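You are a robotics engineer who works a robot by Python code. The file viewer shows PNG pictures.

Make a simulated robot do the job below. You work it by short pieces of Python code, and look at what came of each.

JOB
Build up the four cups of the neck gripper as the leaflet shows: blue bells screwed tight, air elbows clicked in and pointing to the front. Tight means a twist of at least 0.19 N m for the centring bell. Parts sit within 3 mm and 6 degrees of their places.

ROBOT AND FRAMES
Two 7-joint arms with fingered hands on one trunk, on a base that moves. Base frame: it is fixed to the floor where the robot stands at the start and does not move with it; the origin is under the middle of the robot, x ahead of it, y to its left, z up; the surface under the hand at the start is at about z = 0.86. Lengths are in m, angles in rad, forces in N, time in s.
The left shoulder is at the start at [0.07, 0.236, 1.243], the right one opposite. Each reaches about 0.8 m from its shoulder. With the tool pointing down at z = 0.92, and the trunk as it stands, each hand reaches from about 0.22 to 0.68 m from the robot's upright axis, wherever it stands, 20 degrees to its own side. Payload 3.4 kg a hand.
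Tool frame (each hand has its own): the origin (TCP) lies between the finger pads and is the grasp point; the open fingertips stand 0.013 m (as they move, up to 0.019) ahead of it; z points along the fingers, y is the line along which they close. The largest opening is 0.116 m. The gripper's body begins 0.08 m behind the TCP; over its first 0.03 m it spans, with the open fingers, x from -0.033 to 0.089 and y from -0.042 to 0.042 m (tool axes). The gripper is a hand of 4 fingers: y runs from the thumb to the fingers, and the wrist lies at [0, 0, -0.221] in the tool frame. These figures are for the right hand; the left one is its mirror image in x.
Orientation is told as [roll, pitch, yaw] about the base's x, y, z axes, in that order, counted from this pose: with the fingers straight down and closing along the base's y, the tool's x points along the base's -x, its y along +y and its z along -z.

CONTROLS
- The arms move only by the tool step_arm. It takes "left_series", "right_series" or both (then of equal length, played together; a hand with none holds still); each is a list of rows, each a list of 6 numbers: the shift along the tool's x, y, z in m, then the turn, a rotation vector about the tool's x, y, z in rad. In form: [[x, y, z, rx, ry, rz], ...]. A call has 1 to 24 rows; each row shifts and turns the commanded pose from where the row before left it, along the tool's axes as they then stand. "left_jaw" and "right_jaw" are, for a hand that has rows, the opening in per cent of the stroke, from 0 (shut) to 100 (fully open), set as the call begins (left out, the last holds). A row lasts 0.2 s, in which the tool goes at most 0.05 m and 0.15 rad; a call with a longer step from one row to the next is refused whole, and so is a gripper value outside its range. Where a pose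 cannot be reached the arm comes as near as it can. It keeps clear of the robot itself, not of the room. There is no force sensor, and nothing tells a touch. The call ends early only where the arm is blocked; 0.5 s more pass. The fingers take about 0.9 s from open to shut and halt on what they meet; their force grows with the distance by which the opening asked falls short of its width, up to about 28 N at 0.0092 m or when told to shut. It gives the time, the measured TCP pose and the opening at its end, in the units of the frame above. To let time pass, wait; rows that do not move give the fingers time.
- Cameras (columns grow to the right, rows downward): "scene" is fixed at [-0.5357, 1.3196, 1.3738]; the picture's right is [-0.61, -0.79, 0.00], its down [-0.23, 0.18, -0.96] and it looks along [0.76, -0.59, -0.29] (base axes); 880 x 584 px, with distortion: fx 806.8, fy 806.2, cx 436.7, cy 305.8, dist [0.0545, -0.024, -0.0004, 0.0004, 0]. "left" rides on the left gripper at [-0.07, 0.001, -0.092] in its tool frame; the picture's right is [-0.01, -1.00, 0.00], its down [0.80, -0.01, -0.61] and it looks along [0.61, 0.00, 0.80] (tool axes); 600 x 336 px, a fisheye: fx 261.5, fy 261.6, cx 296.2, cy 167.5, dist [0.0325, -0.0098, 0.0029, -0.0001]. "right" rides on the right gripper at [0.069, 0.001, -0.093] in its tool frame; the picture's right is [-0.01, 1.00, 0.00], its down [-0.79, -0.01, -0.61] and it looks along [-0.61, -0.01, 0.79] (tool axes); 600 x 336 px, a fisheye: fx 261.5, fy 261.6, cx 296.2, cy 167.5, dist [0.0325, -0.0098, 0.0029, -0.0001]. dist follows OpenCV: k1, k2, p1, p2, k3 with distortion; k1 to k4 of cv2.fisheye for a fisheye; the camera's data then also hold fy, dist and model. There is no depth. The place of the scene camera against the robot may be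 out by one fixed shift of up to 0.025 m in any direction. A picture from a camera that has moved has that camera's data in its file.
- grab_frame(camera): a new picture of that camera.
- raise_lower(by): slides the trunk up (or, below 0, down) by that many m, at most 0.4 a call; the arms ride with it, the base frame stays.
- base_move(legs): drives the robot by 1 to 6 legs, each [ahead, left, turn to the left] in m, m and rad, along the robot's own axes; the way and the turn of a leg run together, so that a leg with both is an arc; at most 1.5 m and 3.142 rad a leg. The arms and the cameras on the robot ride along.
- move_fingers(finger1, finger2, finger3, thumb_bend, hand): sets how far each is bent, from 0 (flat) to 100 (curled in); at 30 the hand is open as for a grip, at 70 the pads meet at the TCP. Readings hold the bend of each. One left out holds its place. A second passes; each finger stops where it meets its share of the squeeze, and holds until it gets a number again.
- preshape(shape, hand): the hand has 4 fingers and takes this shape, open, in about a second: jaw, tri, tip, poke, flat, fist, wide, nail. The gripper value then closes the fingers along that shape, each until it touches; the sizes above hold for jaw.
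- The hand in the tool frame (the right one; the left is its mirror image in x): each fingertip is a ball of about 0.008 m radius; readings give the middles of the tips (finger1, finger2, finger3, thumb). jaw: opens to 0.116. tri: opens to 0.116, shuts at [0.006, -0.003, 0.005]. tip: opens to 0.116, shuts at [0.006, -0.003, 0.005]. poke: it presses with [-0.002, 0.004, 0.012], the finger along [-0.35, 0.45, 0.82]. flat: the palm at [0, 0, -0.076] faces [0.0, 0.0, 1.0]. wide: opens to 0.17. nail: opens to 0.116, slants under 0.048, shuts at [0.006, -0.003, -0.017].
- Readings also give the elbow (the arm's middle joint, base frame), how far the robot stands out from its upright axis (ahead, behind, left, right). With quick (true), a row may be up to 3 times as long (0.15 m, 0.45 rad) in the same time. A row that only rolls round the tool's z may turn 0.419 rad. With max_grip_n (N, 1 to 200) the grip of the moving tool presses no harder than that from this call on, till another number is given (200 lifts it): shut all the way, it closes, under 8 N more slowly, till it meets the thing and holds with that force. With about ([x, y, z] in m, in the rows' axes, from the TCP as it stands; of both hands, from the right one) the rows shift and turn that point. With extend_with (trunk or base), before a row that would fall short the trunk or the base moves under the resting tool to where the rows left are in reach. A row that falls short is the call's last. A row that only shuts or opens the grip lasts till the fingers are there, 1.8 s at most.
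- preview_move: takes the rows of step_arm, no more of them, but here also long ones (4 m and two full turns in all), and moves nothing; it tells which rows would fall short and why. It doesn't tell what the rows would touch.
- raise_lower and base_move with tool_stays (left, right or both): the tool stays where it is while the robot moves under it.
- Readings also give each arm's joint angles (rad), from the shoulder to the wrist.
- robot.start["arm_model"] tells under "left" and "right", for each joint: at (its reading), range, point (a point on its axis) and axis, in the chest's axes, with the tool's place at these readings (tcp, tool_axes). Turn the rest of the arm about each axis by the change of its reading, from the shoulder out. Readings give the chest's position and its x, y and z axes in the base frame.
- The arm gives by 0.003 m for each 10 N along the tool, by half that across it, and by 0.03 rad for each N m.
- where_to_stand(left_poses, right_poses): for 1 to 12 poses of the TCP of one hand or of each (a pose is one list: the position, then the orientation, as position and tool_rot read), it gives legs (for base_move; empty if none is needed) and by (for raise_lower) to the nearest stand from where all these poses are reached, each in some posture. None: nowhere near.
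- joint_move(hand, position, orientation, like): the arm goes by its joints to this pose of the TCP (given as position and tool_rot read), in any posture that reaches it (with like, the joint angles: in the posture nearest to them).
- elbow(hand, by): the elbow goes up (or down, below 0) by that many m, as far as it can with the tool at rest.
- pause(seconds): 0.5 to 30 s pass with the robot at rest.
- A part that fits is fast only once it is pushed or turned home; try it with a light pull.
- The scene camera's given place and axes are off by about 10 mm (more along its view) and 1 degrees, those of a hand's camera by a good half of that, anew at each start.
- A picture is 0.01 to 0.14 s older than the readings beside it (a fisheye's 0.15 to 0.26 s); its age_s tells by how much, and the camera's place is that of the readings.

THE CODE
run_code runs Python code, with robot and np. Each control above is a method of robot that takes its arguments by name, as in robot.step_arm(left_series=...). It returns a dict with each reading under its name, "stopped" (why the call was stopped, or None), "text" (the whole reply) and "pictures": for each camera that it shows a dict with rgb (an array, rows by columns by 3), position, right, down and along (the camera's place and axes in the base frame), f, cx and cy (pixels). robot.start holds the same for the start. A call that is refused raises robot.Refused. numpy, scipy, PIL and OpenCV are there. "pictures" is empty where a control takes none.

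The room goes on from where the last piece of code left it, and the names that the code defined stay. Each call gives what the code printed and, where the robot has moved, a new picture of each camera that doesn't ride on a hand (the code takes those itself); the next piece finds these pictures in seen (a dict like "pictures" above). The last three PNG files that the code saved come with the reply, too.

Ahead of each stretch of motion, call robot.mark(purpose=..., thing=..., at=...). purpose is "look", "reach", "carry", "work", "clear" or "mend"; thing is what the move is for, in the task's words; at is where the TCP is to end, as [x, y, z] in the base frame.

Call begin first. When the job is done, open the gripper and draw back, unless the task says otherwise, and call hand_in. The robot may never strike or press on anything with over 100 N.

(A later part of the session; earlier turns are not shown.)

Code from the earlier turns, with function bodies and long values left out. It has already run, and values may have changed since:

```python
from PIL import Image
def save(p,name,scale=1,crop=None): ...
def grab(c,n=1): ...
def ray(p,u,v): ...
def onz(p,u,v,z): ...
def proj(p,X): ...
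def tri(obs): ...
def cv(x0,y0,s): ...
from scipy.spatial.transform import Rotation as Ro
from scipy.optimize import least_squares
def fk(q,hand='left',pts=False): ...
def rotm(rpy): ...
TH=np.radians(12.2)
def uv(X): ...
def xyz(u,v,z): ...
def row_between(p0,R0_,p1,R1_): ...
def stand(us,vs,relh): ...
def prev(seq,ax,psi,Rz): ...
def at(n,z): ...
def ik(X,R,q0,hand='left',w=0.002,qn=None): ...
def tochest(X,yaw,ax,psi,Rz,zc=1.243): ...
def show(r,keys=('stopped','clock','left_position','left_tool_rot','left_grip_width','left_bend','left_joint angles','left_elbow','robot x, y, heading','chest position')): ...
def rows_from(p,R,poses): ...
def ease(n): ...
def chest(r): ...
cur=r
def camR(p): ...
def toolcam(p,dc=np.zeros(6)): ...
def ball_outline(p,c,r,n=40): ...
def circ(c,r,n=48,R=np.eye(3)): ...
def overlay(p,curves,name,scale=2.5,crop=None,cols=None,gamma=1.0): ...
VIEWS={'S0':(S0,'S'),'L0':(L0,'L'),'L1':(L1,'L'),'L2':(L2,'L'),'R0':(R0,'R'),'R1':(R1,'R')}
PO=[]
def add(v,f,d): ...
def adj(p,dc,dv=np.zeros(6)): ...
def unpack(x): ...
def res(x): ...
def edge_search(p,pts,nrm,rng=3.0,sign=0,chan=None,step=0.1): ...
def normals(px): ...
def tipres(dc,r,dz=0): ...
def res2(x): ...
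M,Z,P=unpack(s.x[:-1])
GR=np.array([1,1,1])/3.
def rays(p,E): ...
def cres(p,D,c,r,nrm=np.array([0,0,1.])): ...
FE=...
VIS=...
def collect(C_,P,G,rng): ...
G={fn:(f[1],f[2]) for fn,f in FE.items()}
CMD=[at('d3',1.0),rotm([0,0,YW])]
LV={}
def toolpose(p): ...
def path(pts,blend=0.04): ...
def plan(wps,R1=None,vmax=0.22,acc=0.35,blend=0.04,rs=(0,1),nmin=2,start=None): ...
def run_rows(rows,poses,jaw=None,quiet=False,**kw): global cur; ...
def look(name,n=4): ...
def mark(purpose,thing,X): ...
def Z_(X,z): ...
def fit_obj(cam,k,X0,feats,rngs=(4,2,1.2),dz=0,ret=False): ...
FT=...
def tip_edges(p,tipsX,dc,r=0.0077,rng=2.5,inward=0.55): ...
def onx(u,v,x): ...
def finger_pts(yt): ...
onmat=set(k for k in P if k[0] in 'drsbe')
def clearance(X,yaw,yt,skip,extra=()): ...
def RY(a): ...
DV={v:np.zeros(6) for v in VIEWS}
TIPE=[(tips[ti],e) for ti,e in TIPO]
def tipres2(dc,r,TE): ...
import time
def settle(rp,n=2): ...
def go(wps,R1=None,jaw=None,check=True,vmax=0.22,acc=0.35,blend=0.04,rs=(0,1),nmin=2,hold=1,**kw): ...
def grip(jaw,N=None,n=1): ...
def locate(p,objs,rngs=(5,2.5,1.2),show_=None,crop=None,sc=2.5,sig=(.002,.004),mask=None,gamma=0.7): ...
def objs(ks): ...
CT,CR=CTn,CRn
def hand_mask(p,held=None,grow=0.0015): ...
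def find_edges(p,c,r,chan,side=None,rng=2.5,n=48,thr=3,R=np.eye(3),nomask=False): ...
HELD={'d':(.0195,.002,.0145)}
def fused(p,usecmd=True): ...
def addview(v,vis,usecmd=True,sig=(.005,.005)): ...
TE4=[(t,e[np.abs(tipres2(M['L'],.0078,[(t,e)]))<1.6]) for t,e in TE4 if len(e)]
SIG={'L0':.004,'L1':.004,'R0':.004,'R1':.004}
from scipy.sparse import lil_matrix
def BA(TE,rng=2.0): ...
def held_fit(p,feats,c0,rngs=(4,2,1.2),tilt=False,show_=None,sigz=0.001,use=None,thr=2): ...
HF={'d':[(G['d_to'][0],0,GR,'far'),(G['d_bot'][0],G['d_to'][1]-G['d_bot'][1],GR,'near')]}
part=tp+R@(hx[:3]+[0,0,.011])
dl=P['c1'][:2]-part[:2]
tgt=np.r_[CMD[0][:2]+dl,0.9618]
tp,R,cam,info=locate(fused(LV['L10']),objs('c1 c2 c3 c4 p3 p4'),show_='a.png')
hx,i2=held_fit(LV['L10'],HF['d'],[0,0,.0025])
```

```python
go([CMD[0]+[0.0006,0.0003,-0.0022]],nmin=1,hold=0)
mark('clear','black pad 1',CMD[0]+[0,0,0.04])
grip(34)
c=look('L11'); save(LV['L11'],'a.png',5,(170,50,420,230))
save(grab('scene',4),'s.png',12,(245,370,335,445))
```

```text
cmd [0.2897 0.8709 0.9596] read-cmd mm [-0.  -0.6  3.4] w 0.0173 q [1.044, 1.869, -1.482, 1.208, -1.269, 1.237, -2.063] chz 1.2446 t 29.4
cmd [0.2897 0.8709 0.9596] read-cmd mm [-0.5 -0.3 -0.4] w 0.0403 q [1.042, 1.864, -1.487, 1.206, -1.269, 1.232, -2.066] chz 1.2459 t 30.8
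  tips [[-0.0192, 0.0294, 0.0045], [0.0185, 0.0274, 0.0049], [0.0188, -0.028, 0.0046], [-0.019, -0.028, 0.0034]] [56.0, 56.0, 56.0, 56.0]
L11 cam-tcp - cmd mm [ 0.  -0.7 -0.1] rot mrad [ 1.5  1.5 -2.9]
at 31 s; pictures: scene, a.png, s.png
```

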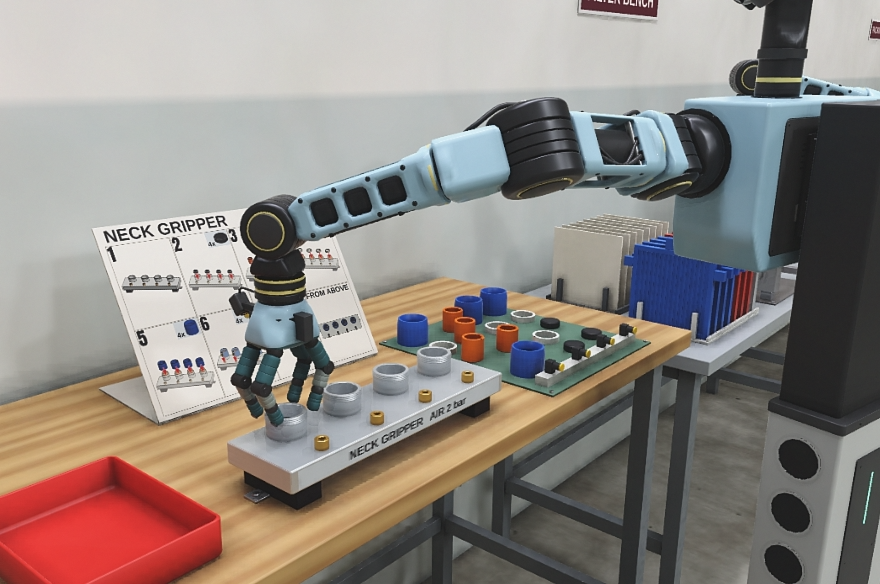

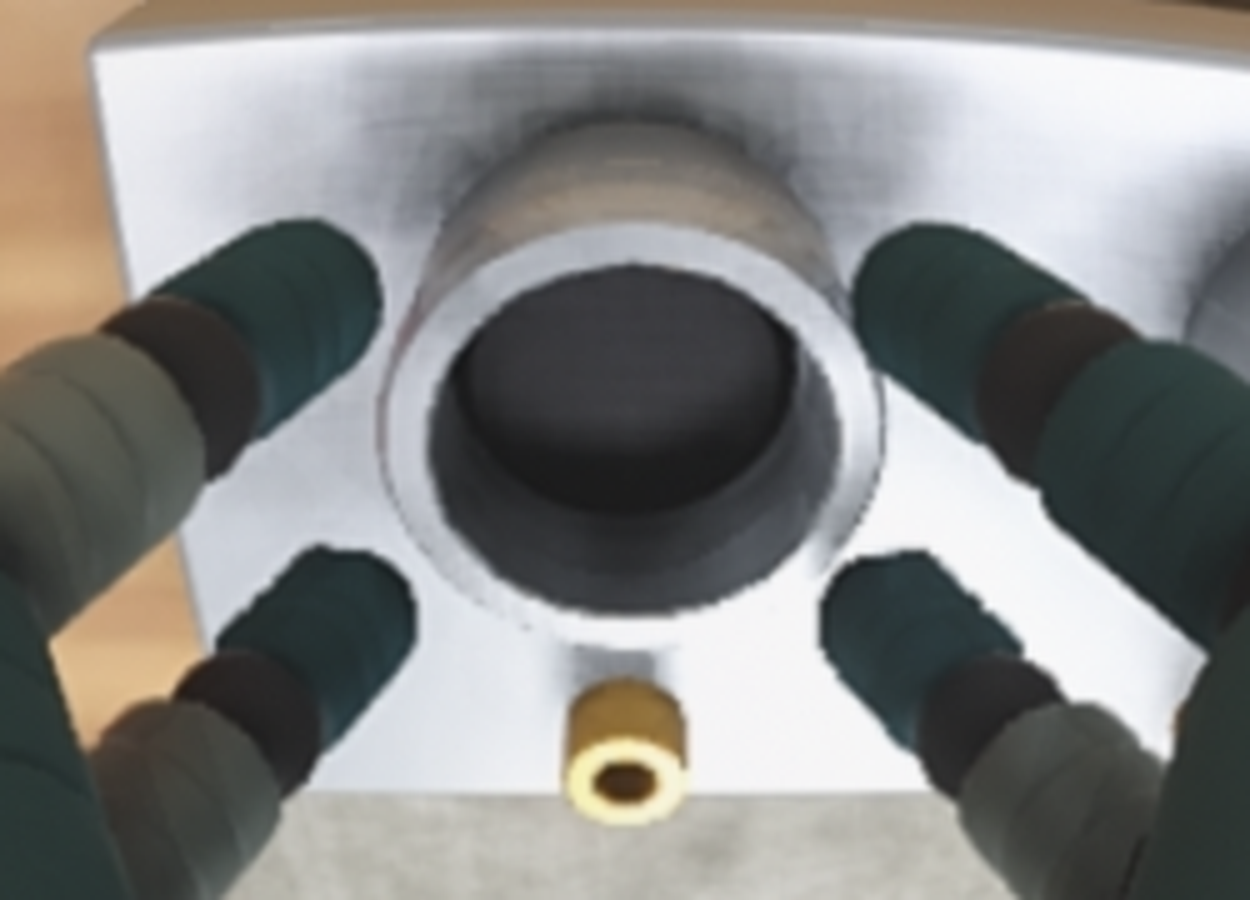

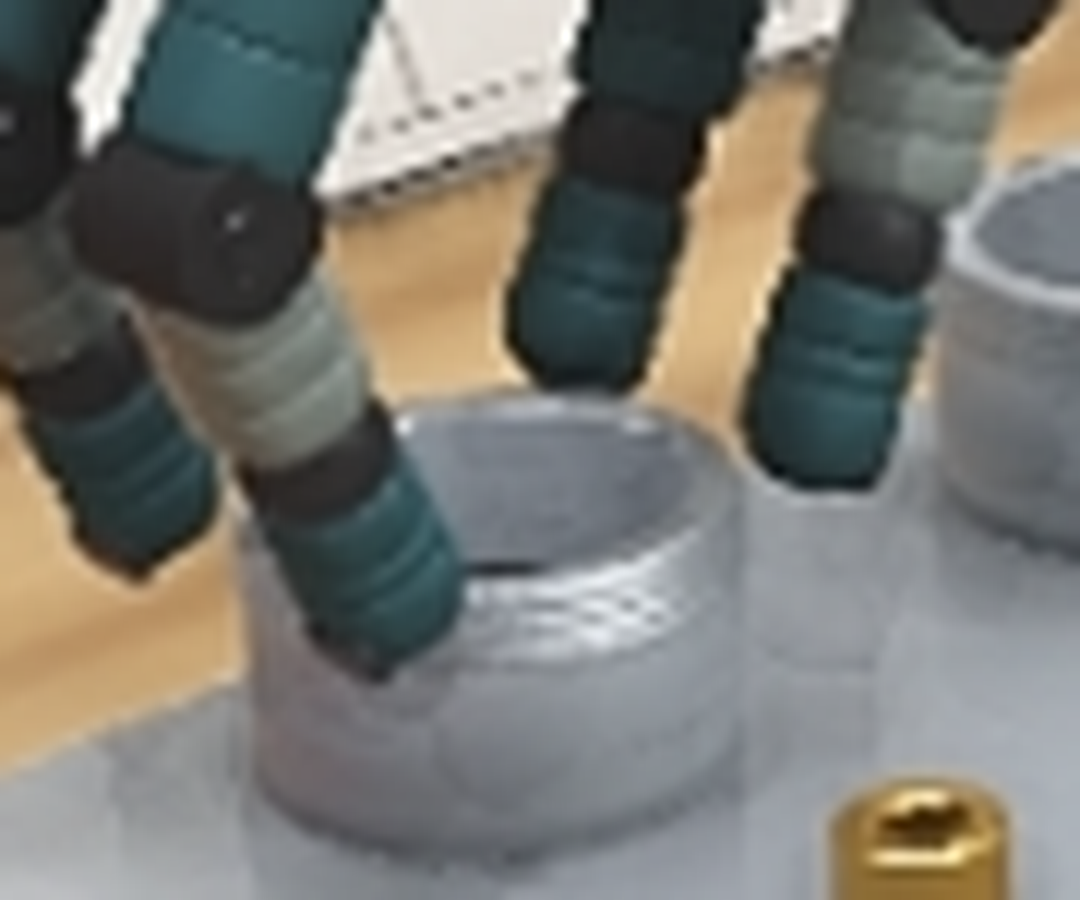

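```python
hand_mask(LV['L11'])
tp,R,cam,info=locate(fused(LV['L11']),objs('c1 c2 c3 p1 p3')); print(tp,tp-CMD[0],info)
a=overlay(cam,[proj(cam,circ(Z_(P['c1'],z),.0192,60)) for z in (.931,.937)],None,8,(240,80,350,190),cols=[(255,0,0),(0,255,0)],gamma=.5)
_,_,cam9,_=locate(fused(LV['L9']),objs('c1 c2 c3 c4 p3 p4'))
b=overlay(cam9,[proj(cam9,circ(Z_(P['c2'],z),.0205,60)) for z in (.9194,.9234)],None,8,(375,50,485,160),cols=[(255,0,0),(0,255,0)])
Image.fromarray(np.hstack([a,b])).save('a.png')
```

```text
[0.2884 0.871  0.9576] [-0.0013  0.0001 -0.002 ] (392, 0.26)
at 31 s; pictures: a.png
```

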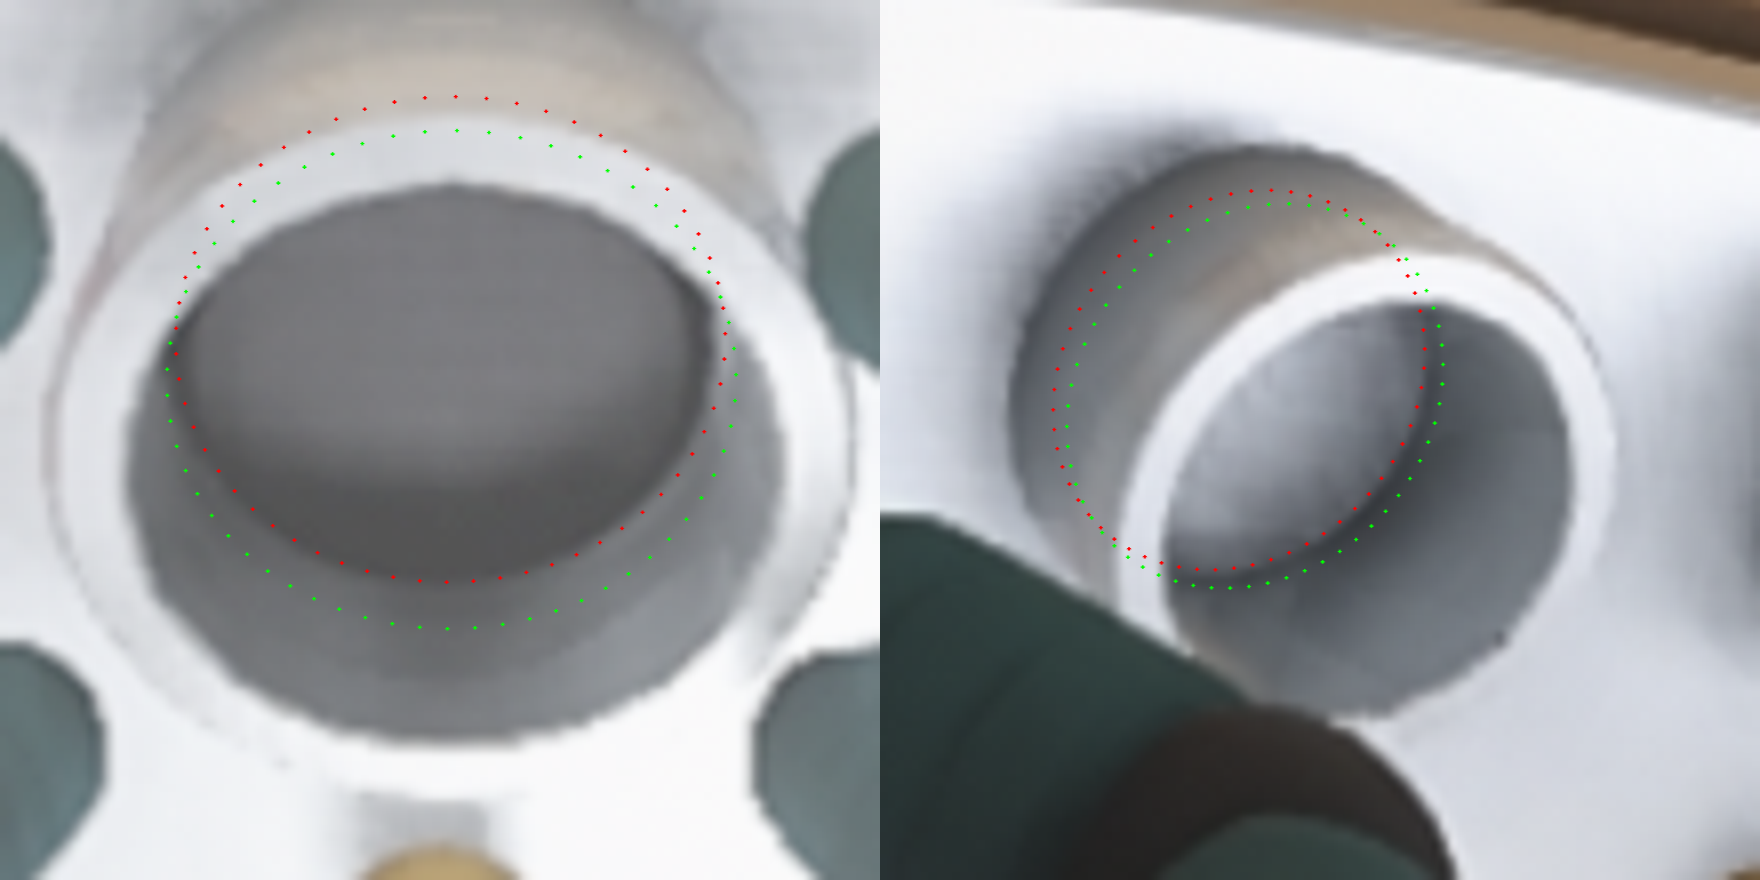

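```python
onmat.discard('d3'); NV=[12]
def nlook(held=None,n=3):
    name='L%d'%NV[0]; NV[0]+=1; p=grab('left',n); LV[name]=p; p['cmd']=(CMD[0].copy(),CMD[1].copy()); p['read']=cur; hand_mask(p,held); p['name']=name; return p
def scan(k,z,yt,rng=range(-60,121,15)): print(k,[(a,round(clearance(Z_(P[k],z),TH+np.radians(a),yt,[k])[0]*1e3)) for a in rng])
def measure_part(k,show_='a.png'):
    p=nlook(); q=fused(p); cam=adj(q,M['L'])
    X,E,fun=fit_obj(cam,k,P[k],FT[k[0]],(6,3,1.5,1.2),ret=True); tp,tR=toolpose(q)
    if show_: overlay(cam,[proj(cam,circ(np.r_[X,G[fn][1]],G[fn][0])) for fn in FT[k[0]]]+[E],show_,3,(100,0,500,260),cols=[(255,0,0)]*len(FT[k[0]])+[(255,255,0)],gamma=0.6)
    print(p['name'],k,'seen-model mm',((X-P[k][:2])*1e3).round(1),'seen-tool',((X-tp[:2])*1e3).round(1),'n',len(fun),'med',np.median(np.abs(fun)).round(2))
    return X-tp[:2],len(fun),np.median(np.abs(fun))
def reach(k,name,yaw,jaw,zg,zh,zt=0.995,via=()):
    mark('reach',name,Z_(P[k],zg))
    go([Z_(CMD[0],zt),*via,Z_(P[k],max(zh+0.03,zt-0.02)),Z_(P[k],zh)],RY(yaw),jaw=jaw,hold=2,blend=0.05,rs=(0.08,0.92),vmax=0.235,acc=0.45)
    return measure_part(k)
def take(k,dl,zg,N):
    tgt=np.r_[CMD[0][:2]+dl,zg]
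    go([Z_(tgt,(CMD[0][2]+zg)/2+0.005),tgt],acc=0.15,blend=0.012,hold=0)
    grip(0,N); onmat.discard(k)
for k in ['d2','d1','d4']: scan(k,.8775,.0285,range(-20,21,5))
m=reach('d2','black pad 2',0,34,0.8775,0.925)
```

```text
d2 [(-20, 2), (-15, 5), (-10, 7), (-5, 10), (0, 12), (5, 10), (10, 7), (15, 5), (20, 2)]
d1 [(-20, 15), (-15, 18), (-10, 20), (-5, 21), (0, 21), (5, 22), (10, 20), (15, 18), (20, 15)]
d4 [(-20, 12), (-15, 15), (-10, 16), (-5, 16), (0, 16), (5, 16), (10, 14), (15, 11), (20, 9)]
cmd [0.3934 0.2348 0.925 ] read-cmd mm [-0.9  0.8  1.1] w 0.0403 q [1.026, 0.646, -1.386, 2.18, -2.014, 1.688, 0.106] chz 1.2428 t 35.7
L12 d2 seen-model mm [0.6 2.4] seen-tool [1.1 2. ] n 31 med 0.1
at 36 s; pictures: scene, a.png
```

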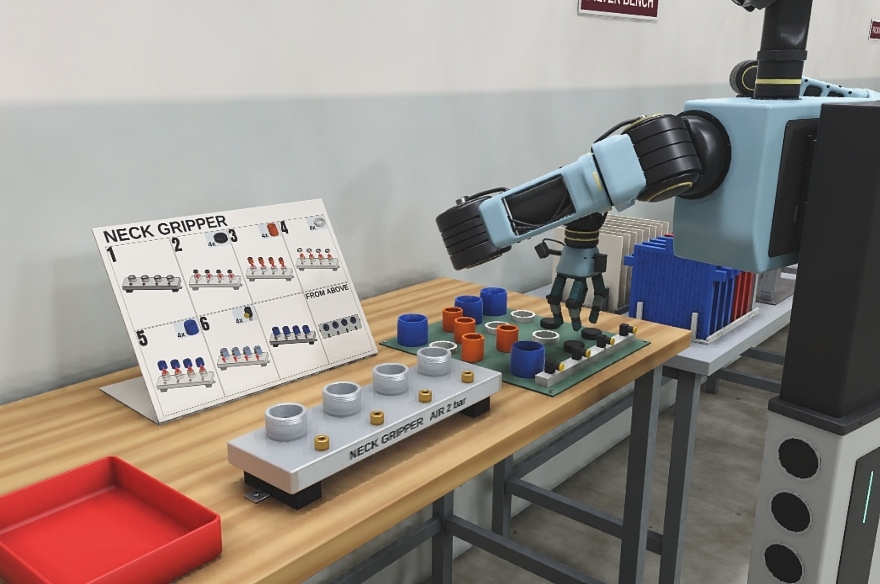

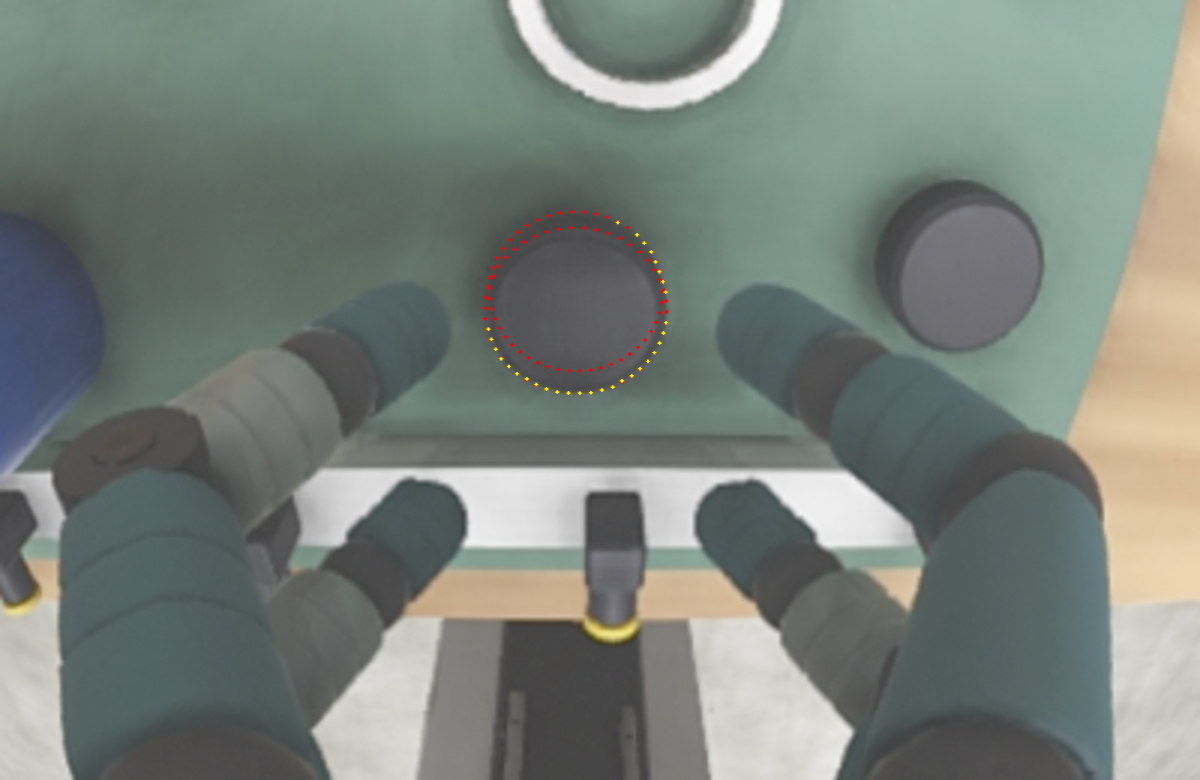

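```python
CUPV='c1 c2 c3 c4 p1 p2 p3 p4'
def cup_objs(p): 
    return objs(CUPV)
def measure_place(cl,cup,c0,depth,ob=None,show_='a.png',tilt=False):
    p=nlook(HELD[cl]); q=fused(p)
    tp,R,cam,info=locate(q,ob or cup_objs(p),rngs=(5,2.5,1.5),show_=show_,sig=(.0012,.003),gamma=0.8)
    hx,i2=held_fit(p,HF[cl],c0,show_='b.png',tilt=tilt)
    n_=Ro.from_rotvec([hx[3],hx[4],0]).as_matrix()[:,2]
    part=tp+R@(hx[:3]+n_*depth); off=part-P[cup]
    print(p['name'],'tool-cmd',((tp-CMD[0])*1e3).round(1),'rot',(Ro.from_matrix(R@CMD[1].T).as_rotvec()*1e3).round(1),info,'held',(hx*1e3).round(1),i2,'part-cup mm',(off*1e3).round(1))
    return off,hx
def carry(name,cup,zh,zend,yaw=0,zt=0.995,first=0.02):
    mark('carry',name,Z_(P[cup],zend))
    p0=CMD[0].copy()
    rows,poses=plan([Z_(p0,zt),Z_(P[cup],max(zt,zh)),Z_(P[cup],zh)] if zt>zh+0.004 else [Z_(p0,zt),Z_(P[cup],zh)],RY(yaw),0.235,0.3,0.05,(0.12,0.92))
    rows,poses=settle((rows,poses),2)
    pv=robot.preview_move(left_series=rows[:24])
    if 'every row is in reach' not in pv['text']: print(pv['text']); raise RuntimeError('reach')
    run_rows(rows,poses,0); print('  tips',cur['left_fingertips'])
take('d2',m[0],0.8775,8)
assert 0.014<cur['left_grip_width']<0.028
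carry('black pad 2','c2',0.995,0.962)
off,hx=measure_place('d','c2',[0,0,.002],.011)
```

```text
cmd [0.3945 0.2368 0.8775] read-cmd mm [-0.8  0.2  0.4] w 0.0403 q [0.958, 0.649, -1.461, 2.108, -2.122, 1.59, 0.066] chz 1.2428 t 37.2
cmd [0.3945 0.2368 0.8775] read-cmd mm [-0.7  0.4  0.1] w 0.0193 q [0.956, 0.649, -1.461, 2.108, -2.124, 1.588, 0.066] chz 1.2427 t 38.7
  tips [[-0.0192, 0.0169, 0.0042], [0.0183, 0.015, 0.0041], [0.0191, -0.0176, 0.0044], [-0.0193, -0.0147, 0.0026]] [64.0, 65.0, 64.0, 64.0]
cmd [0.3088 0.7775 0.995 ] read-cmd mm [-0.8 -1.5 -1.1] w 0.0176 q [1.012, 2.058, -1.358, 1.705, -1.353, 1.257, -1.719] chz 1.2445 t 43.5
  tips [[-0.0189, 0.0136, 0.0037], [0.0193, 0.0109, 0.0025], [0.0196, -0.0156, 0.0038], [-0.0191, -0.0112, 0.0032]]
L13 tool-cmd [-0.6 -1.5 -1.8] rot [ 1.2  1.9 -2.4] (382, 0.19) held [ 0.3 -0.7  1.8 -0.  -0.4] (19, 0.11) part-cup mm [-0.7 -2.2 31.3]
at 43 s; pictures: scene, a.png, b.png
```

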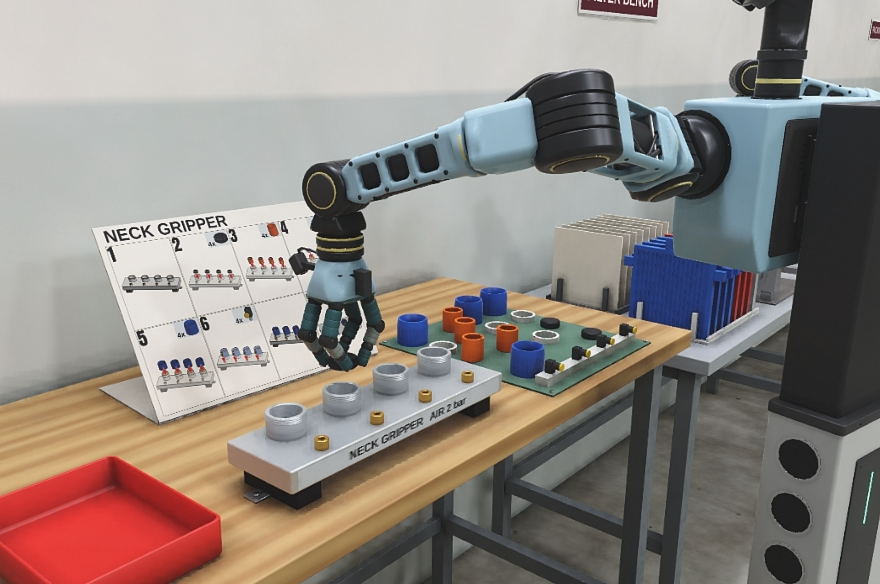

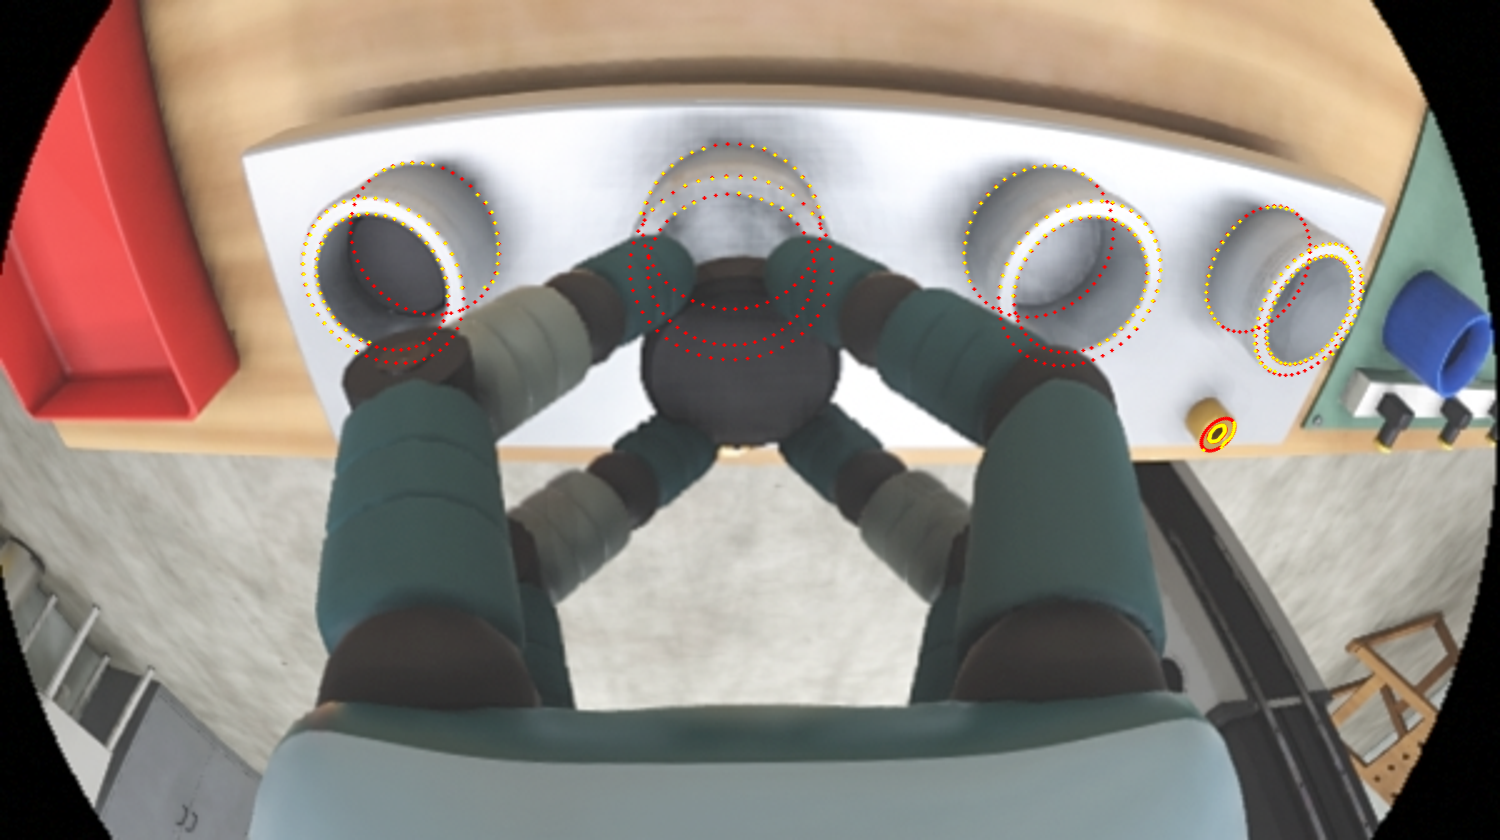

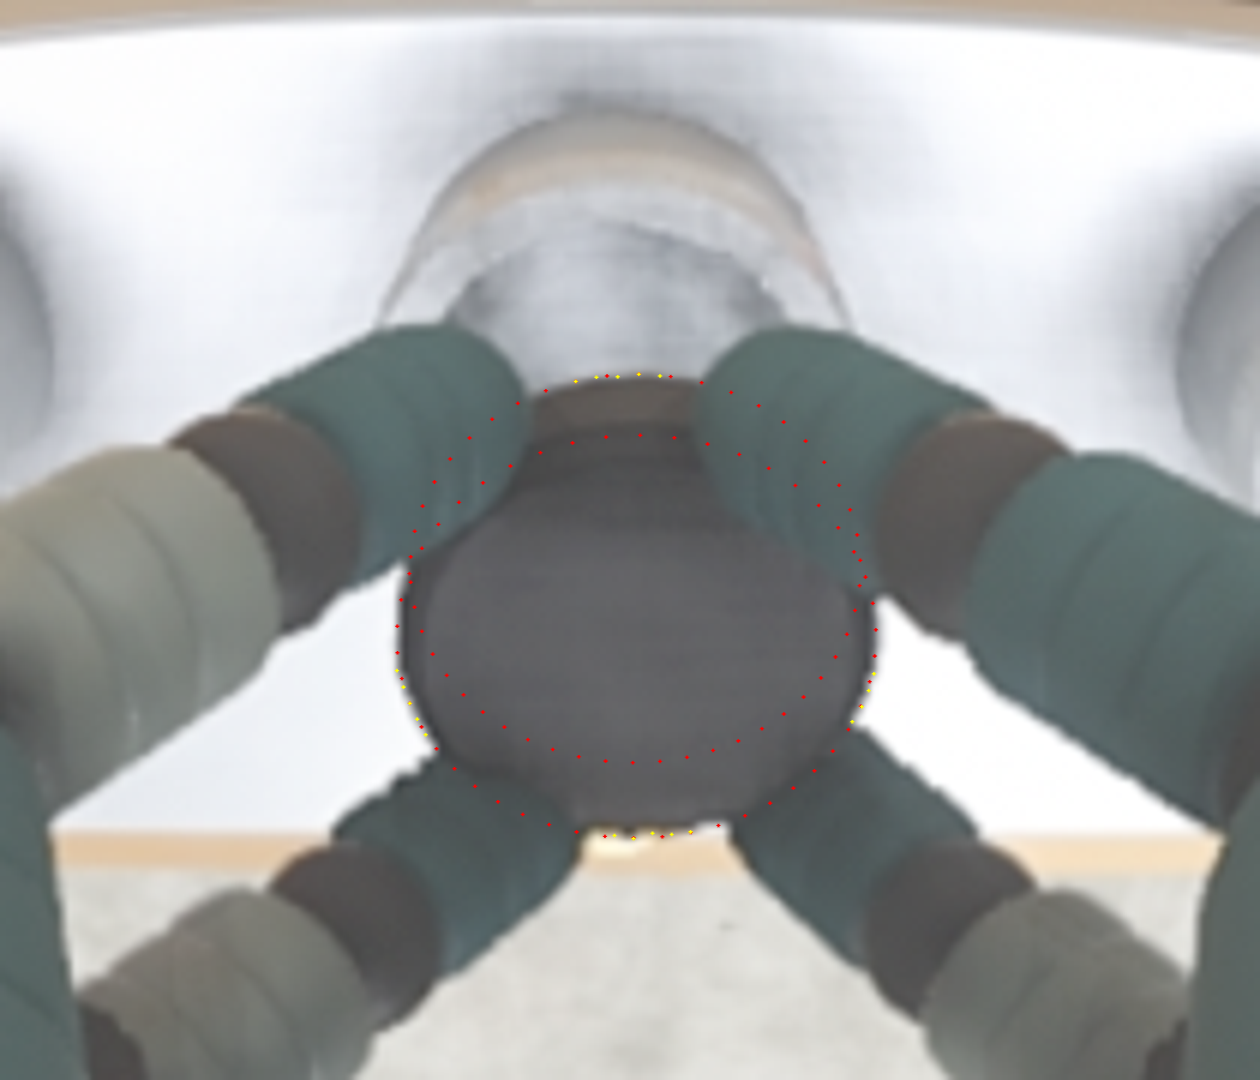

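```python
def lower(off,zend,acc=0.08,hold=1):
    tgt=np.r_[CMD[0][:2]-off[:2],zend]
    go([Z_(tgt,zend+0.55*(CMD[0][2]-zend)),tgt],acc=acc,blend=0.01,hold=hold)
lower(off,0.9622)
off2,hx=measure_place('d','c2',[0,0,.002],.011,show_=None)
if np.linalg.norm(off2[:2])<0.001:
    mark('clear','black pad 2',CMD[0]+[0,0,0.04]); grip(34)
    p=nlook(); save(p,'a.png',5,(170,50,420,230))
```

```text
cmd [0.3095 0.7796 0.9622] read-cmd mm [-0.9 -0.8  1.9] w 0.0176 q [0.991, 2.016, -1.424, 1.676, -1.358, 1.171, -1.728] chz 1.2446 t 45.1
L14 tool-cmd [-1.8 -1.4  1.7] rot [ 0.3  1.4 -1.9] (408, 0.24) held [ 0.2 -0.7  1.6 -0.  -0.1] (20, 0.11) part-cup mm [-1.1  0.   2.2]
at 45 s; pictures: scene, b.png
```

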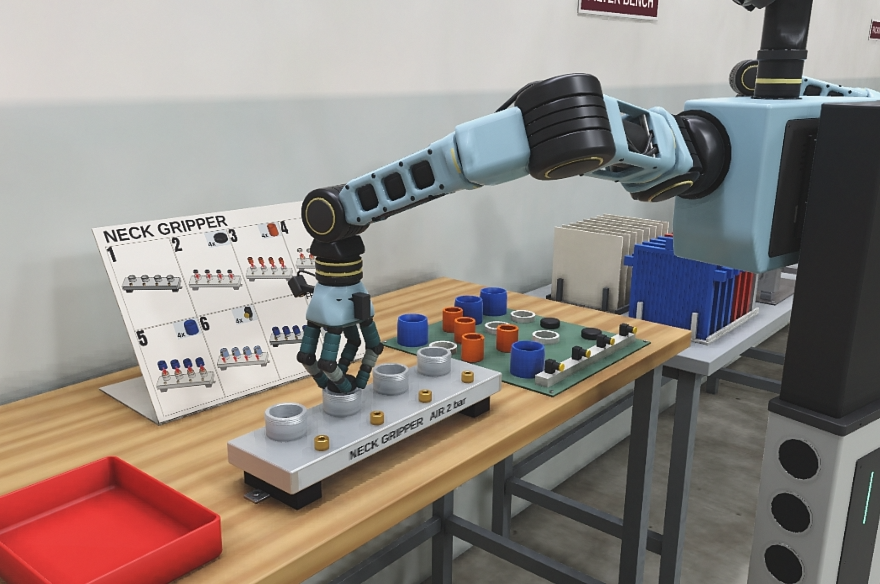

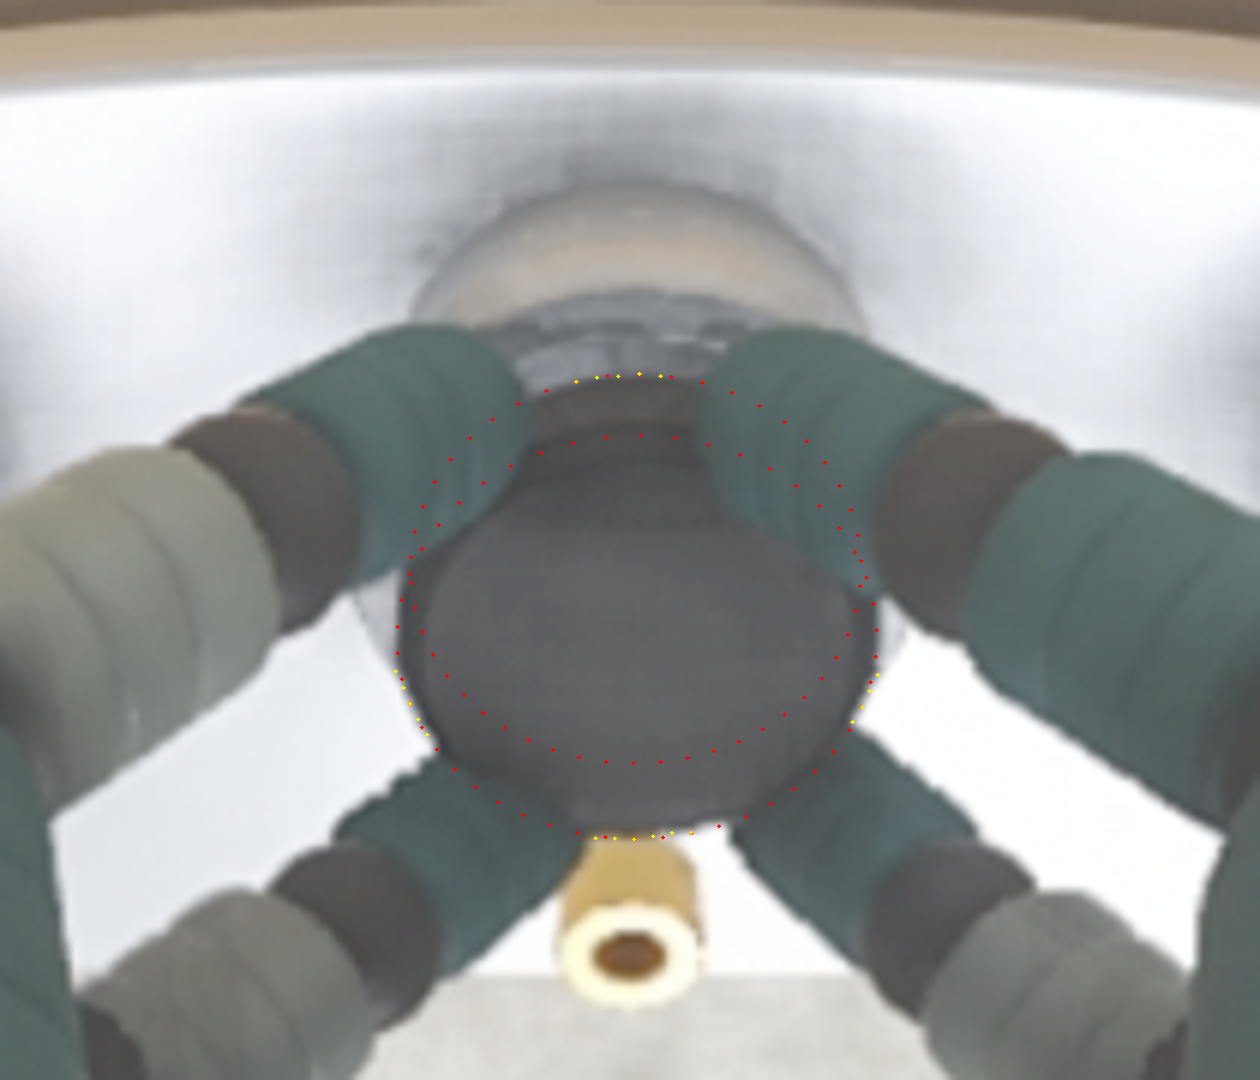

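```python
BI={f:0.0 for f in FE}; BIS={f:0.0 for f in FE}
def BA(TE,rng=1.5,nfev=10):
    C_={v:adj(p,M[m],DV[v]) for v,(p,m) in VIEWS.items()}
    O=collect(C_,P,G,rng); vs=[v for v in VIEWS if VIEWS[v][1]!='S']; ks=[k for k in P if k[0]!='e' and k!='b1']; fs=list(FE)
    x0=np.r_[M['S'],M['L'],M['R'],0.0077,np.concatenate([DV[v] for v in vs]),np.concatenate([P[k][:2] for k in ks]),np.concatenate([np.r_[G[f],BI[f]*1e-3,BIS[f]*1e-3] for f in fs])]
    iv={v:19+6*i for i,v in enumerate(vs)}; ik_={k:19+6*len(vs)+2*i for i,k in enumerate(ks)}; if_={f:19+6*len(vs)+2*len(ks)+4*i for i,f in enumerate(fs)}; im_={'S':0,'L':6,'R':12}
    POs=[a for a in PO if a[1]!='b1' and a[0][0] in 'RS']
    def f(x,sp=False):
        C={v:adj(p,x[im_[m]:im_[m]+6],x[iv[v]:iv[v]+6] if v in iv else np.zeros(6)) for v,(p,m) in VIEWS.items()}; o=[]; dep=[]
        def vd(v): return list(range(im_[VIEWS[v][1]],im_[VIEWS[v][1]]+6))+(list(range(iv[v],iv[v]+6)) if v in iv else [])
        for v,k,fn,E,Dr in O:
            g=x[if_[fn]:if_[fn]+4]; o.append((cres(C[v],Dr,np.r_[x[ik_[k]:ik_[k]+2],g[1]],g[0])-1e3*g[3 if v[0]=='S' else 2])/0.9)
            if sp: dep.append(vd(v)+[ik_[k],ik_[k]+1]+list(range(if_[fn],if_[fn]+4)))
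        for v,k,px in POs:
            o.append((proj(C[v],np.r_[x[ik_[k]:ik_[k]+2],x[if_[k[0]+'_to']+1]])[0]-px)/0.7)
            if sp: dep.append(vd(v)+[ik_[k],ik_[k]+1,if_[k[0]+'_to']+1])
        o.append(tipres2(x[6:12],x[18],TE)/1.2); dep.append(list(range(6,12))+[18])
        nb=sum(len(a) for a in o)
        sg=np.r_[[.02]*3,[.015]*3,[.005]*3,[.008]*3,[.005]*3,[.008]*3,.0005,np.concatenate([np.r_[[SIG.get(v,.0006)]*2,.0007,[.002]*3] for v in vs]),[1.]*(2*len(ks)),[1,1,.0004,.0004]*len(fs)]
        mu=np.zeros(len(x)); mu[18]=.008
        out=np.r_[np.concatenate(o),(x-mu)/sg]
        if sp:
            Sp=lil_matrix((len(out),len(x)),dtype=int); i=0
            for a,d in zip(o,dep): Sp[i:i+len(a),d]=1; i+=len(a)
            for j in range(len(x)): Sp[nb+j,j]=1
            return Sp.tocsr()
        return out
    from scipy.optimize._numdiff import approx_derivative, group_columns
    Sp=f(x0,True); grp=group_columns(Sp); x=x0.copy()
    for it in range(nfev):
        r_=f(x); J=approx_derivative(f,x,method='2-point',abs_step=1e-7,f0=r_,sparsity=(Sp,grp)).toarray(); w=1/np.sqrt(1+(r_/0.6)**2); w[-len(x):]=1
        H=J.T@(J*w[:,None]); dx=-np.linalg.solve(H,J.T@(w*r_)); x+=dx
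        if np.abs(dx).max()<2e-5: break
    for m in im_: M[m]=x[im_[m]:im_[m]+6].copy()
    for v in vs: DV[v]=x[iv[v]:iv[v]+6].copy()
    for f_ in fs: g=x[if_[f_]:if_[f_]+4]; G[f_]=tuple(g[:2]); BI[f_]=g[2]*1e3; BIS[f_]=g[3]*1e3
    for k in ks: P[k]=np.r_[x[ik_[k]:ik_[k]+2],G[k[0]+'_to'][1]]
    print('L',M['L'],'med',np.median(np.abs(r_)),it)
for v,uc in [('L10',False),('L11',True),('L13',True),('L14',False)]: addview(v,CUPV,uc,sig=(.002,.003))
t0=time.time(); BA(TIPE+TE4); BA(TIPE+TE4); print(time.time()-t0)
print({k:(v*1e3).round(1) for k,v in DV.items()}); print({k:(np.round(v,4),round(BI[k],2),round(BIS[k],2)) for k,v in G.items()})
for k in P:
    if k[0] in 'cp': print(k,P[k],uv(P[k]))
def bapose(v):
    p=VIEWS[v][0]; dv=DV[v]; R=Ro.from_rotvec(dv[3:]).as_matrix()@camR(p)@CR.T; return p['position']+dv[:3]-R@CT,R
for v in ['L9','L10','L11','L13','L14']:
    tp,R=bapose(v); print(v,((tp-LV[v]['cmd'][0])*1e3).round(1),(Ro.from_matrix(R@LV[v]['cmd'][1].T).as_rotvec()*1e3).round(1))
```

```text
L [ 0.      0.0067 -0.0074 -0.0008  0.0117  0.0028] med 0.16243383681855994 4
L [ 0.      0.0067 -0.0074 -0.0008  0.0117  0.0027] med 0.16406351274357922 3
10.568553924560547
{'S0': array([0., 0., 0., 0., 0., 0.]), 'L0': array([-0.1, -0. ,  0.7, -0.2,  0.2, -0.5]), 'L1': array([-0.6, -3.6,  0.9,  1.1,  0.2,  0.2]), 'L2': array([ 0.8, -0.9, -0.5, -0.7, -2. , -0.9]), 'R0': array([-0.2,  1. , -0.2, -0.6,  0.1,  0.2]), 'R1': array([-0.5, -2. ,  0.1, -0. , -0.4, -0.3]), 'L3': array([ 0.4,  0.3,  0. ,  1.2,  0.9, -0.7]), 'L8': array([-0.6, -0.1,  0.1, -0.1,  0.3,  0.9]), 'L6': array([-0.5,  0.9,  0.7, -0.1,  0.6,  0.2]), 'L9': array([ 0.6,  0.1, -0.5,  0.5,  0.1,  1.5]), 'L10': array([-0.5, -0.4, -0.1, -0. , -0. ,  0.7]), 'L11': array([-0.3,  0.5, -1.2, -1.1, -0.3, -0.4]), 'L13':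 array([ 0.1, -0. , -0.4,  0.6, -0.2, -1.1]), 'L14': array([-0. , -0.3,  0.2, -0.1,  0.1, -0.1])}
{'d_to': (array([0.0191, 0.8761]), np.float64(0.11), np.float64(0.12)), 'd_bot': (array([0.0195, 0.8653]), np.float64(-0.14), np.float64(0.19)), 'r_to': (array([0.0252, 0.8752]), np.float64(0.14), np.float64(0.29)), 'r_ti': (array([0.0204, 0.8751]), np.float64(-0.15), np.float64(-0.38)), 'r_bot': (array([0.0252, 0.8637]), np.float64(0.07), np.float64(-0.14)), 's_to': (array([0.0196, 0.9048]), np.float64(0.1), np.float64(0.35)), 's_ti': (array([0.0149, 0.9047]), np.float64(-0.02), np.float64(-0.28)), 's_bot': (array([0.0195, 0.8649]), np.float64(-0.1), np.float64(-0.04)), 'b_to': (array([0.0265, 0.9101]), np.float64(0.0), np.float64(0.16)), 'b_bot': (array([0.0282, 0.8633]), np.float64(0.0), np.float64(-0.02)), 'c_ti': (array([0.0208, 0.9493]), np.float64(-0.29), np.float64(-0.33)), 'c_to': (array([0.0245, 0.9493]), np.float64(0.45), np.float64(0.45)), 'p_ti': (array([0.0045, 0.9324]), np.float64(-0.28), np.float64(-0.09)), 'p_to': (array([0.0086, 0.9332]), np.float64(-0.26), np.float64(-0.2)), 'c_bot': (array([0.0253, 0.9198]), np.float64(0.16), np.float64(0.08))}
c1 [0.2893 0.87   0.9493] [0.4666 0.7892 0.9493]
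c2 [0.3094 0.7776 0.9493] [0.4667 0.6946 0.9493]
c3 [0.3294 0.6852 0.9493] [0.4667 0.6001 0.9493]
c4 [0.3494 0.5929 0.9493] [0.4668 0.5057 0.9493]
p1 [0.2266 0.8566 0.9332] [0.4025 0.7893 0.9332]
p2 [0.2467 0.7643 0.9332] [0.4026 0.6949 0.9332]
p3 [0.2668 0.6721 0.9332] [0.4028 0.6005 0.9332]
p4 [0.2868 0.5797 0.9332] [0.4029 0.5059 0.9332]
L9 [ 0.3 -0.3 -0.1] [2.7 1.2 5.1]
L10 [-0.3 -0.8  1.6] [ 2.5 -2.3  0.4]
L11 [-0.4  0.1 -1.4] [-0.1  1.  -2. ]
L13 [ 0.  -1.3 -1.5] [ 1.4  1.3 -2.5]
L14 [-1.1 -1.3  2. ] [ 0.7  2.1 -2.3]
at 45 s; pictures: none, as the robot has not moved
```

```python
def locate(p,objs,rngs=(5,2.5,1.2),show_=None,crop=None,sc=2.5,sig=(.002,.004),gamma=0.7):
    dv=np.zeros(6)
    for rng in rngs:
        cam=adj(p,M['L'],dv); oo=[]
        for xy,fn,dz in objs:
            cl,_,_,ch,side=FE[fn]; r_,z_=G[fn]; c_=np.r_[xy[:2],z_+dz]
            px=proj(cam,c_)[0]
            if (c_-cam['position'])@cam['along']<0 or np.hypot(px[0]-296,px[1]-167)>285: continue
            E=find_edges(cam,c_,r_,ch,side,rng if cl!='p' else min(rng,3),thr=2,n=48 if cl!='p' else 24)
            if len(E)>2: oo.append((c_,r_,rays(cam,E),E,BI.get(fn,0)))
        def f(x):
            cam=adj(p,M['L'],x); return np.r_[np.concatenate([cres(cam,D,c_,r_)-b for c_,r_,D,E,b in oo])/0.6,x[:3]/sig[0],x[3:]/sig[1]]
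        ss=least_squares(f,dv,loss='cauchy',x_scale=1e-3); dv=ss.x
    cam=adj(p,M['L'],dv); R=Ro.from_rotvec(dv[3:]).as_matrix()@camR(p)@CR.T; tp=p['position']+dv[:3]-R@CT
    if show_: overlay(cam,[proj(cam,circ(o[0],o[1])) for o in oo]+[o[3] for o in oo],show_,sc,crop,cols=[(255,0,0)]*len(oo)+[(255,255,0)]*len(oo),gamma=gamma)
    return tp,R,cam,(len(ss.fun)-6,round(float(np.median(np.abs(ss.fun[:-6]))*0.6),2))
def check_pad(cup,name='a.png'):
    p=nlook(); tp,R,cam,info=locate(fused(p),objs(CUPV),sig=(.0012,.003))
    overlay(cam,[proj(cam,circ(Z_(P[cup],.931),.0192,60))],name,5,(200,50,400,230),gamma=.6); print(p['name'],'tool-cmd',((tp-CMD[0])*1e3).round(1),info)
go([CMD[0]+[0.0008,0,0.0012]],nmin=1,hold=0)
mark('clear','black pad 2',CMD[0]+[0,0,0.04]); grip(34)
check_pad('c2')
```

```text
cmd [0.3103 0.7796 0.9634] read-cmd mm [-1.8  0.4  1. ] w 0.0175 q [0.991, 2.014, -1.422, 1.672, -1.358, 1.175, -1.728] chz 1.2445 t 45.8
cmd [0.3103 0.7796 0.9634] read-cmd mm [-1.6  0.5  1.1] w 0.0402 q [0.991, 2.014, -1.422, 1.672, -1.358, 1.173, -1.728] chz 1.2445 t 46.7
  tips [[-0.0184, 0.028, 0.005], [0.0195, 0.0276, 0.0036], [0.019, -0.0282, 0.0041], [-0.019, -0.0287, 0.0051]] [56.0, 56.0, 57.0, 56.0]
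L15 tool-cmd [-1. -1.  0.] (365, 0.21)
at 47 s; pictures: scene, a.png
```

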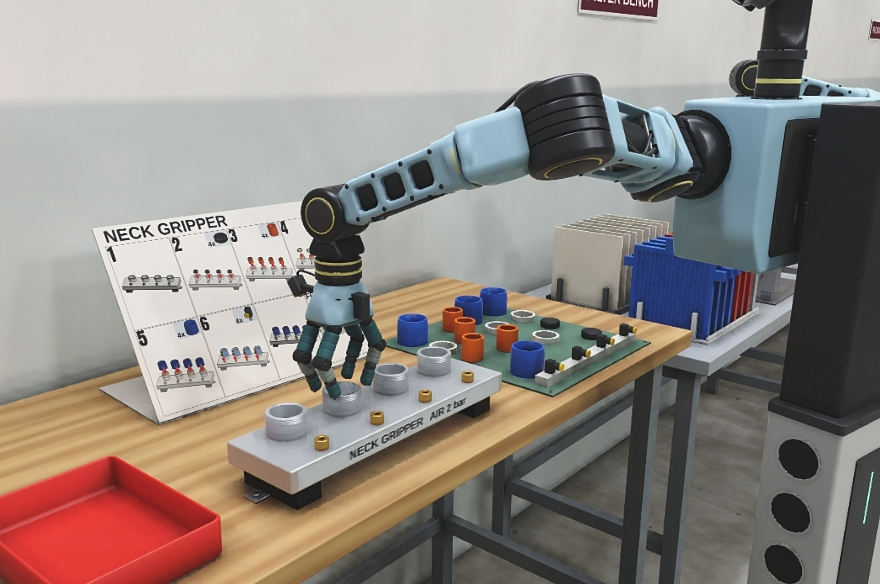

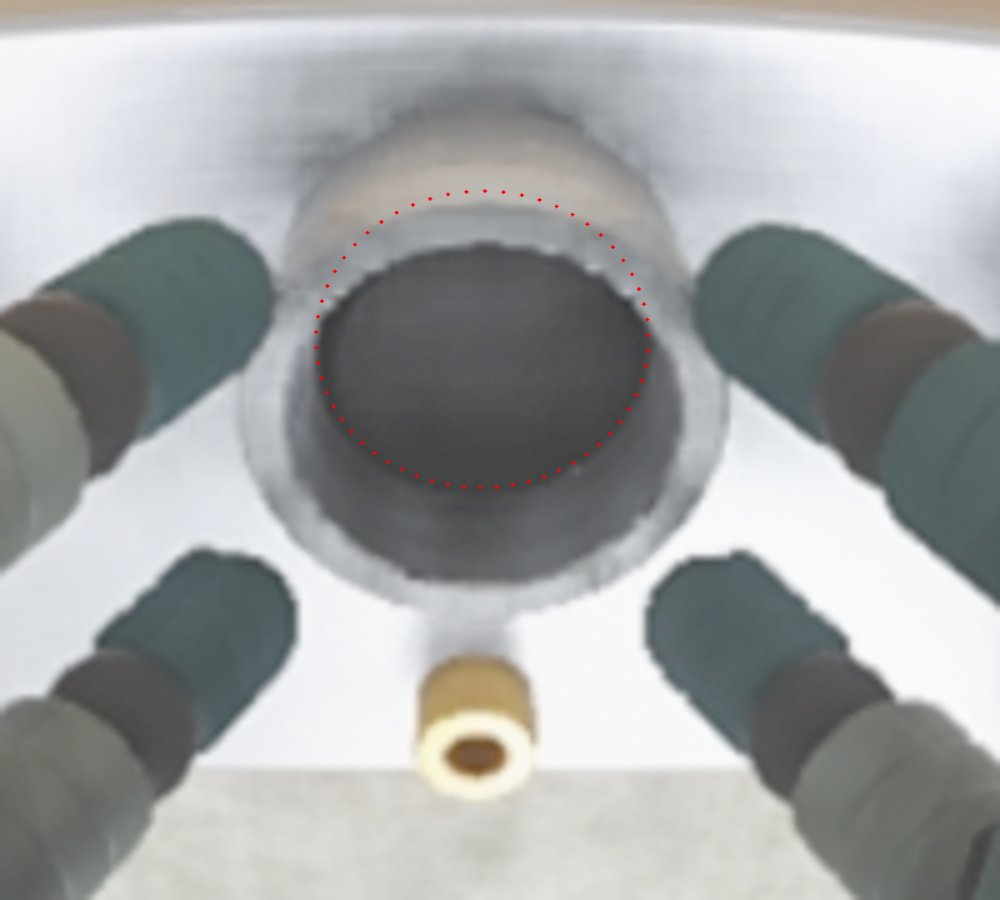

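```python
def carry(name,cup,zh,zend,yaw=0,zt=0.995,jaw=None,XY=None):
    XY=P[cup] if XY is None else XY
    mark('carry',name,Z_(XY,zend))
    p0=CMD[0].copy()
    rows,poses=plan([Z_(p0,zt),Z_(XY,max(zt,zh)),Z_(XY,zh)] if zt>zh+0.004 else [Z_(p0,zt),Z_(XY,zh)],RY(yaw),0.235,0.3,0.05,(0.12,0.92))
    rows,poses=settle((rows,poses),2)
    pv=robot.preview_move(left_series=rows[:24])
    if 'every row is in reach' not in pv['text']: print(pv['text']); raise RuntimeError('reach')
    run_rows(rows,poses,jaw); print('  tips',cur['left_fingertips'])
m=reach('d1','black pad 3',0,34,0.8775,0.925)
assert m[1]>20 and m[2]<0.35 and np.linalg.norm(m[0])<0.005
take('d1',m[0],0.8775,5)
assert 0.014<cur['left_grip_width']<0.028
carry('black pad 3','c3',0.992,0.963)
off,hx=measure_place('d','c3',[0,0,.002],.011)
```

```text
cmd [0.4245 0.1531 0.925 ] read-cmd mm [-0.9 -1.1  1.2] w 0.0403 q [1.127, 0.333, -1.45, 1.88, -1.981, 1.665, 0.141] chz 1.2434 t 51.7
L16 d1 seen-model mm [0.6 1.5] seen-tool [1.3 2.4] n 36 med 0.21
cmd [0.4258 0.1555 0.8775] read-cmd mm [-0.5  0.7  0.9] w 0.0403 q [1.066, 0.337, -1.52, 1.812, -2.063, 1.567, 0.103] chz 1.2434 t 53.3
cmd [0.4258 0.1555 0.8775] read-cmd mm [-0.3  0.8  0.8] w 0.0203 q [1.066, 0.339, -1.52, 1.812, -2.063, 1.567, 0.103] chz 1.2434 t 54.7
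  tips [[-0.0192, 0.0146, 0.0043], [0.0193, 0.0173, 0.004], [0.019, -0.0181, 0.0036], [-0.019, -0.0162, 0.0038]] [65.0, 64.0, 63.0, 63.0]
cmd [0.3294 0.6852 0.992 ] read-cmd mm [-1.5 -0.5  2. ] w 0.0195 q [1.096, 2.075, -1.365, 2.03, -1.463, 1.279, -1.398] chz 1.2455 t 59.8
  tips [[-0.0193, 0.0125, 0.0034], [0.0193, 0.0173, 0.004], [0.0193, -0.0144, 0.0026], [-0.019, -0.0162, 0.0038]]
L17 tool-cmd [-1.6 -0.1  0.6] rot [ 1.   1.  -1.2] (336, 0.15) held [ 1.2 -0.6  2.9  0.2 -0.7] (24, 0.18) part-cup mm [-2.6 -1.  29.4]
at 60 s; pictures: scene, a.png, b.png
```

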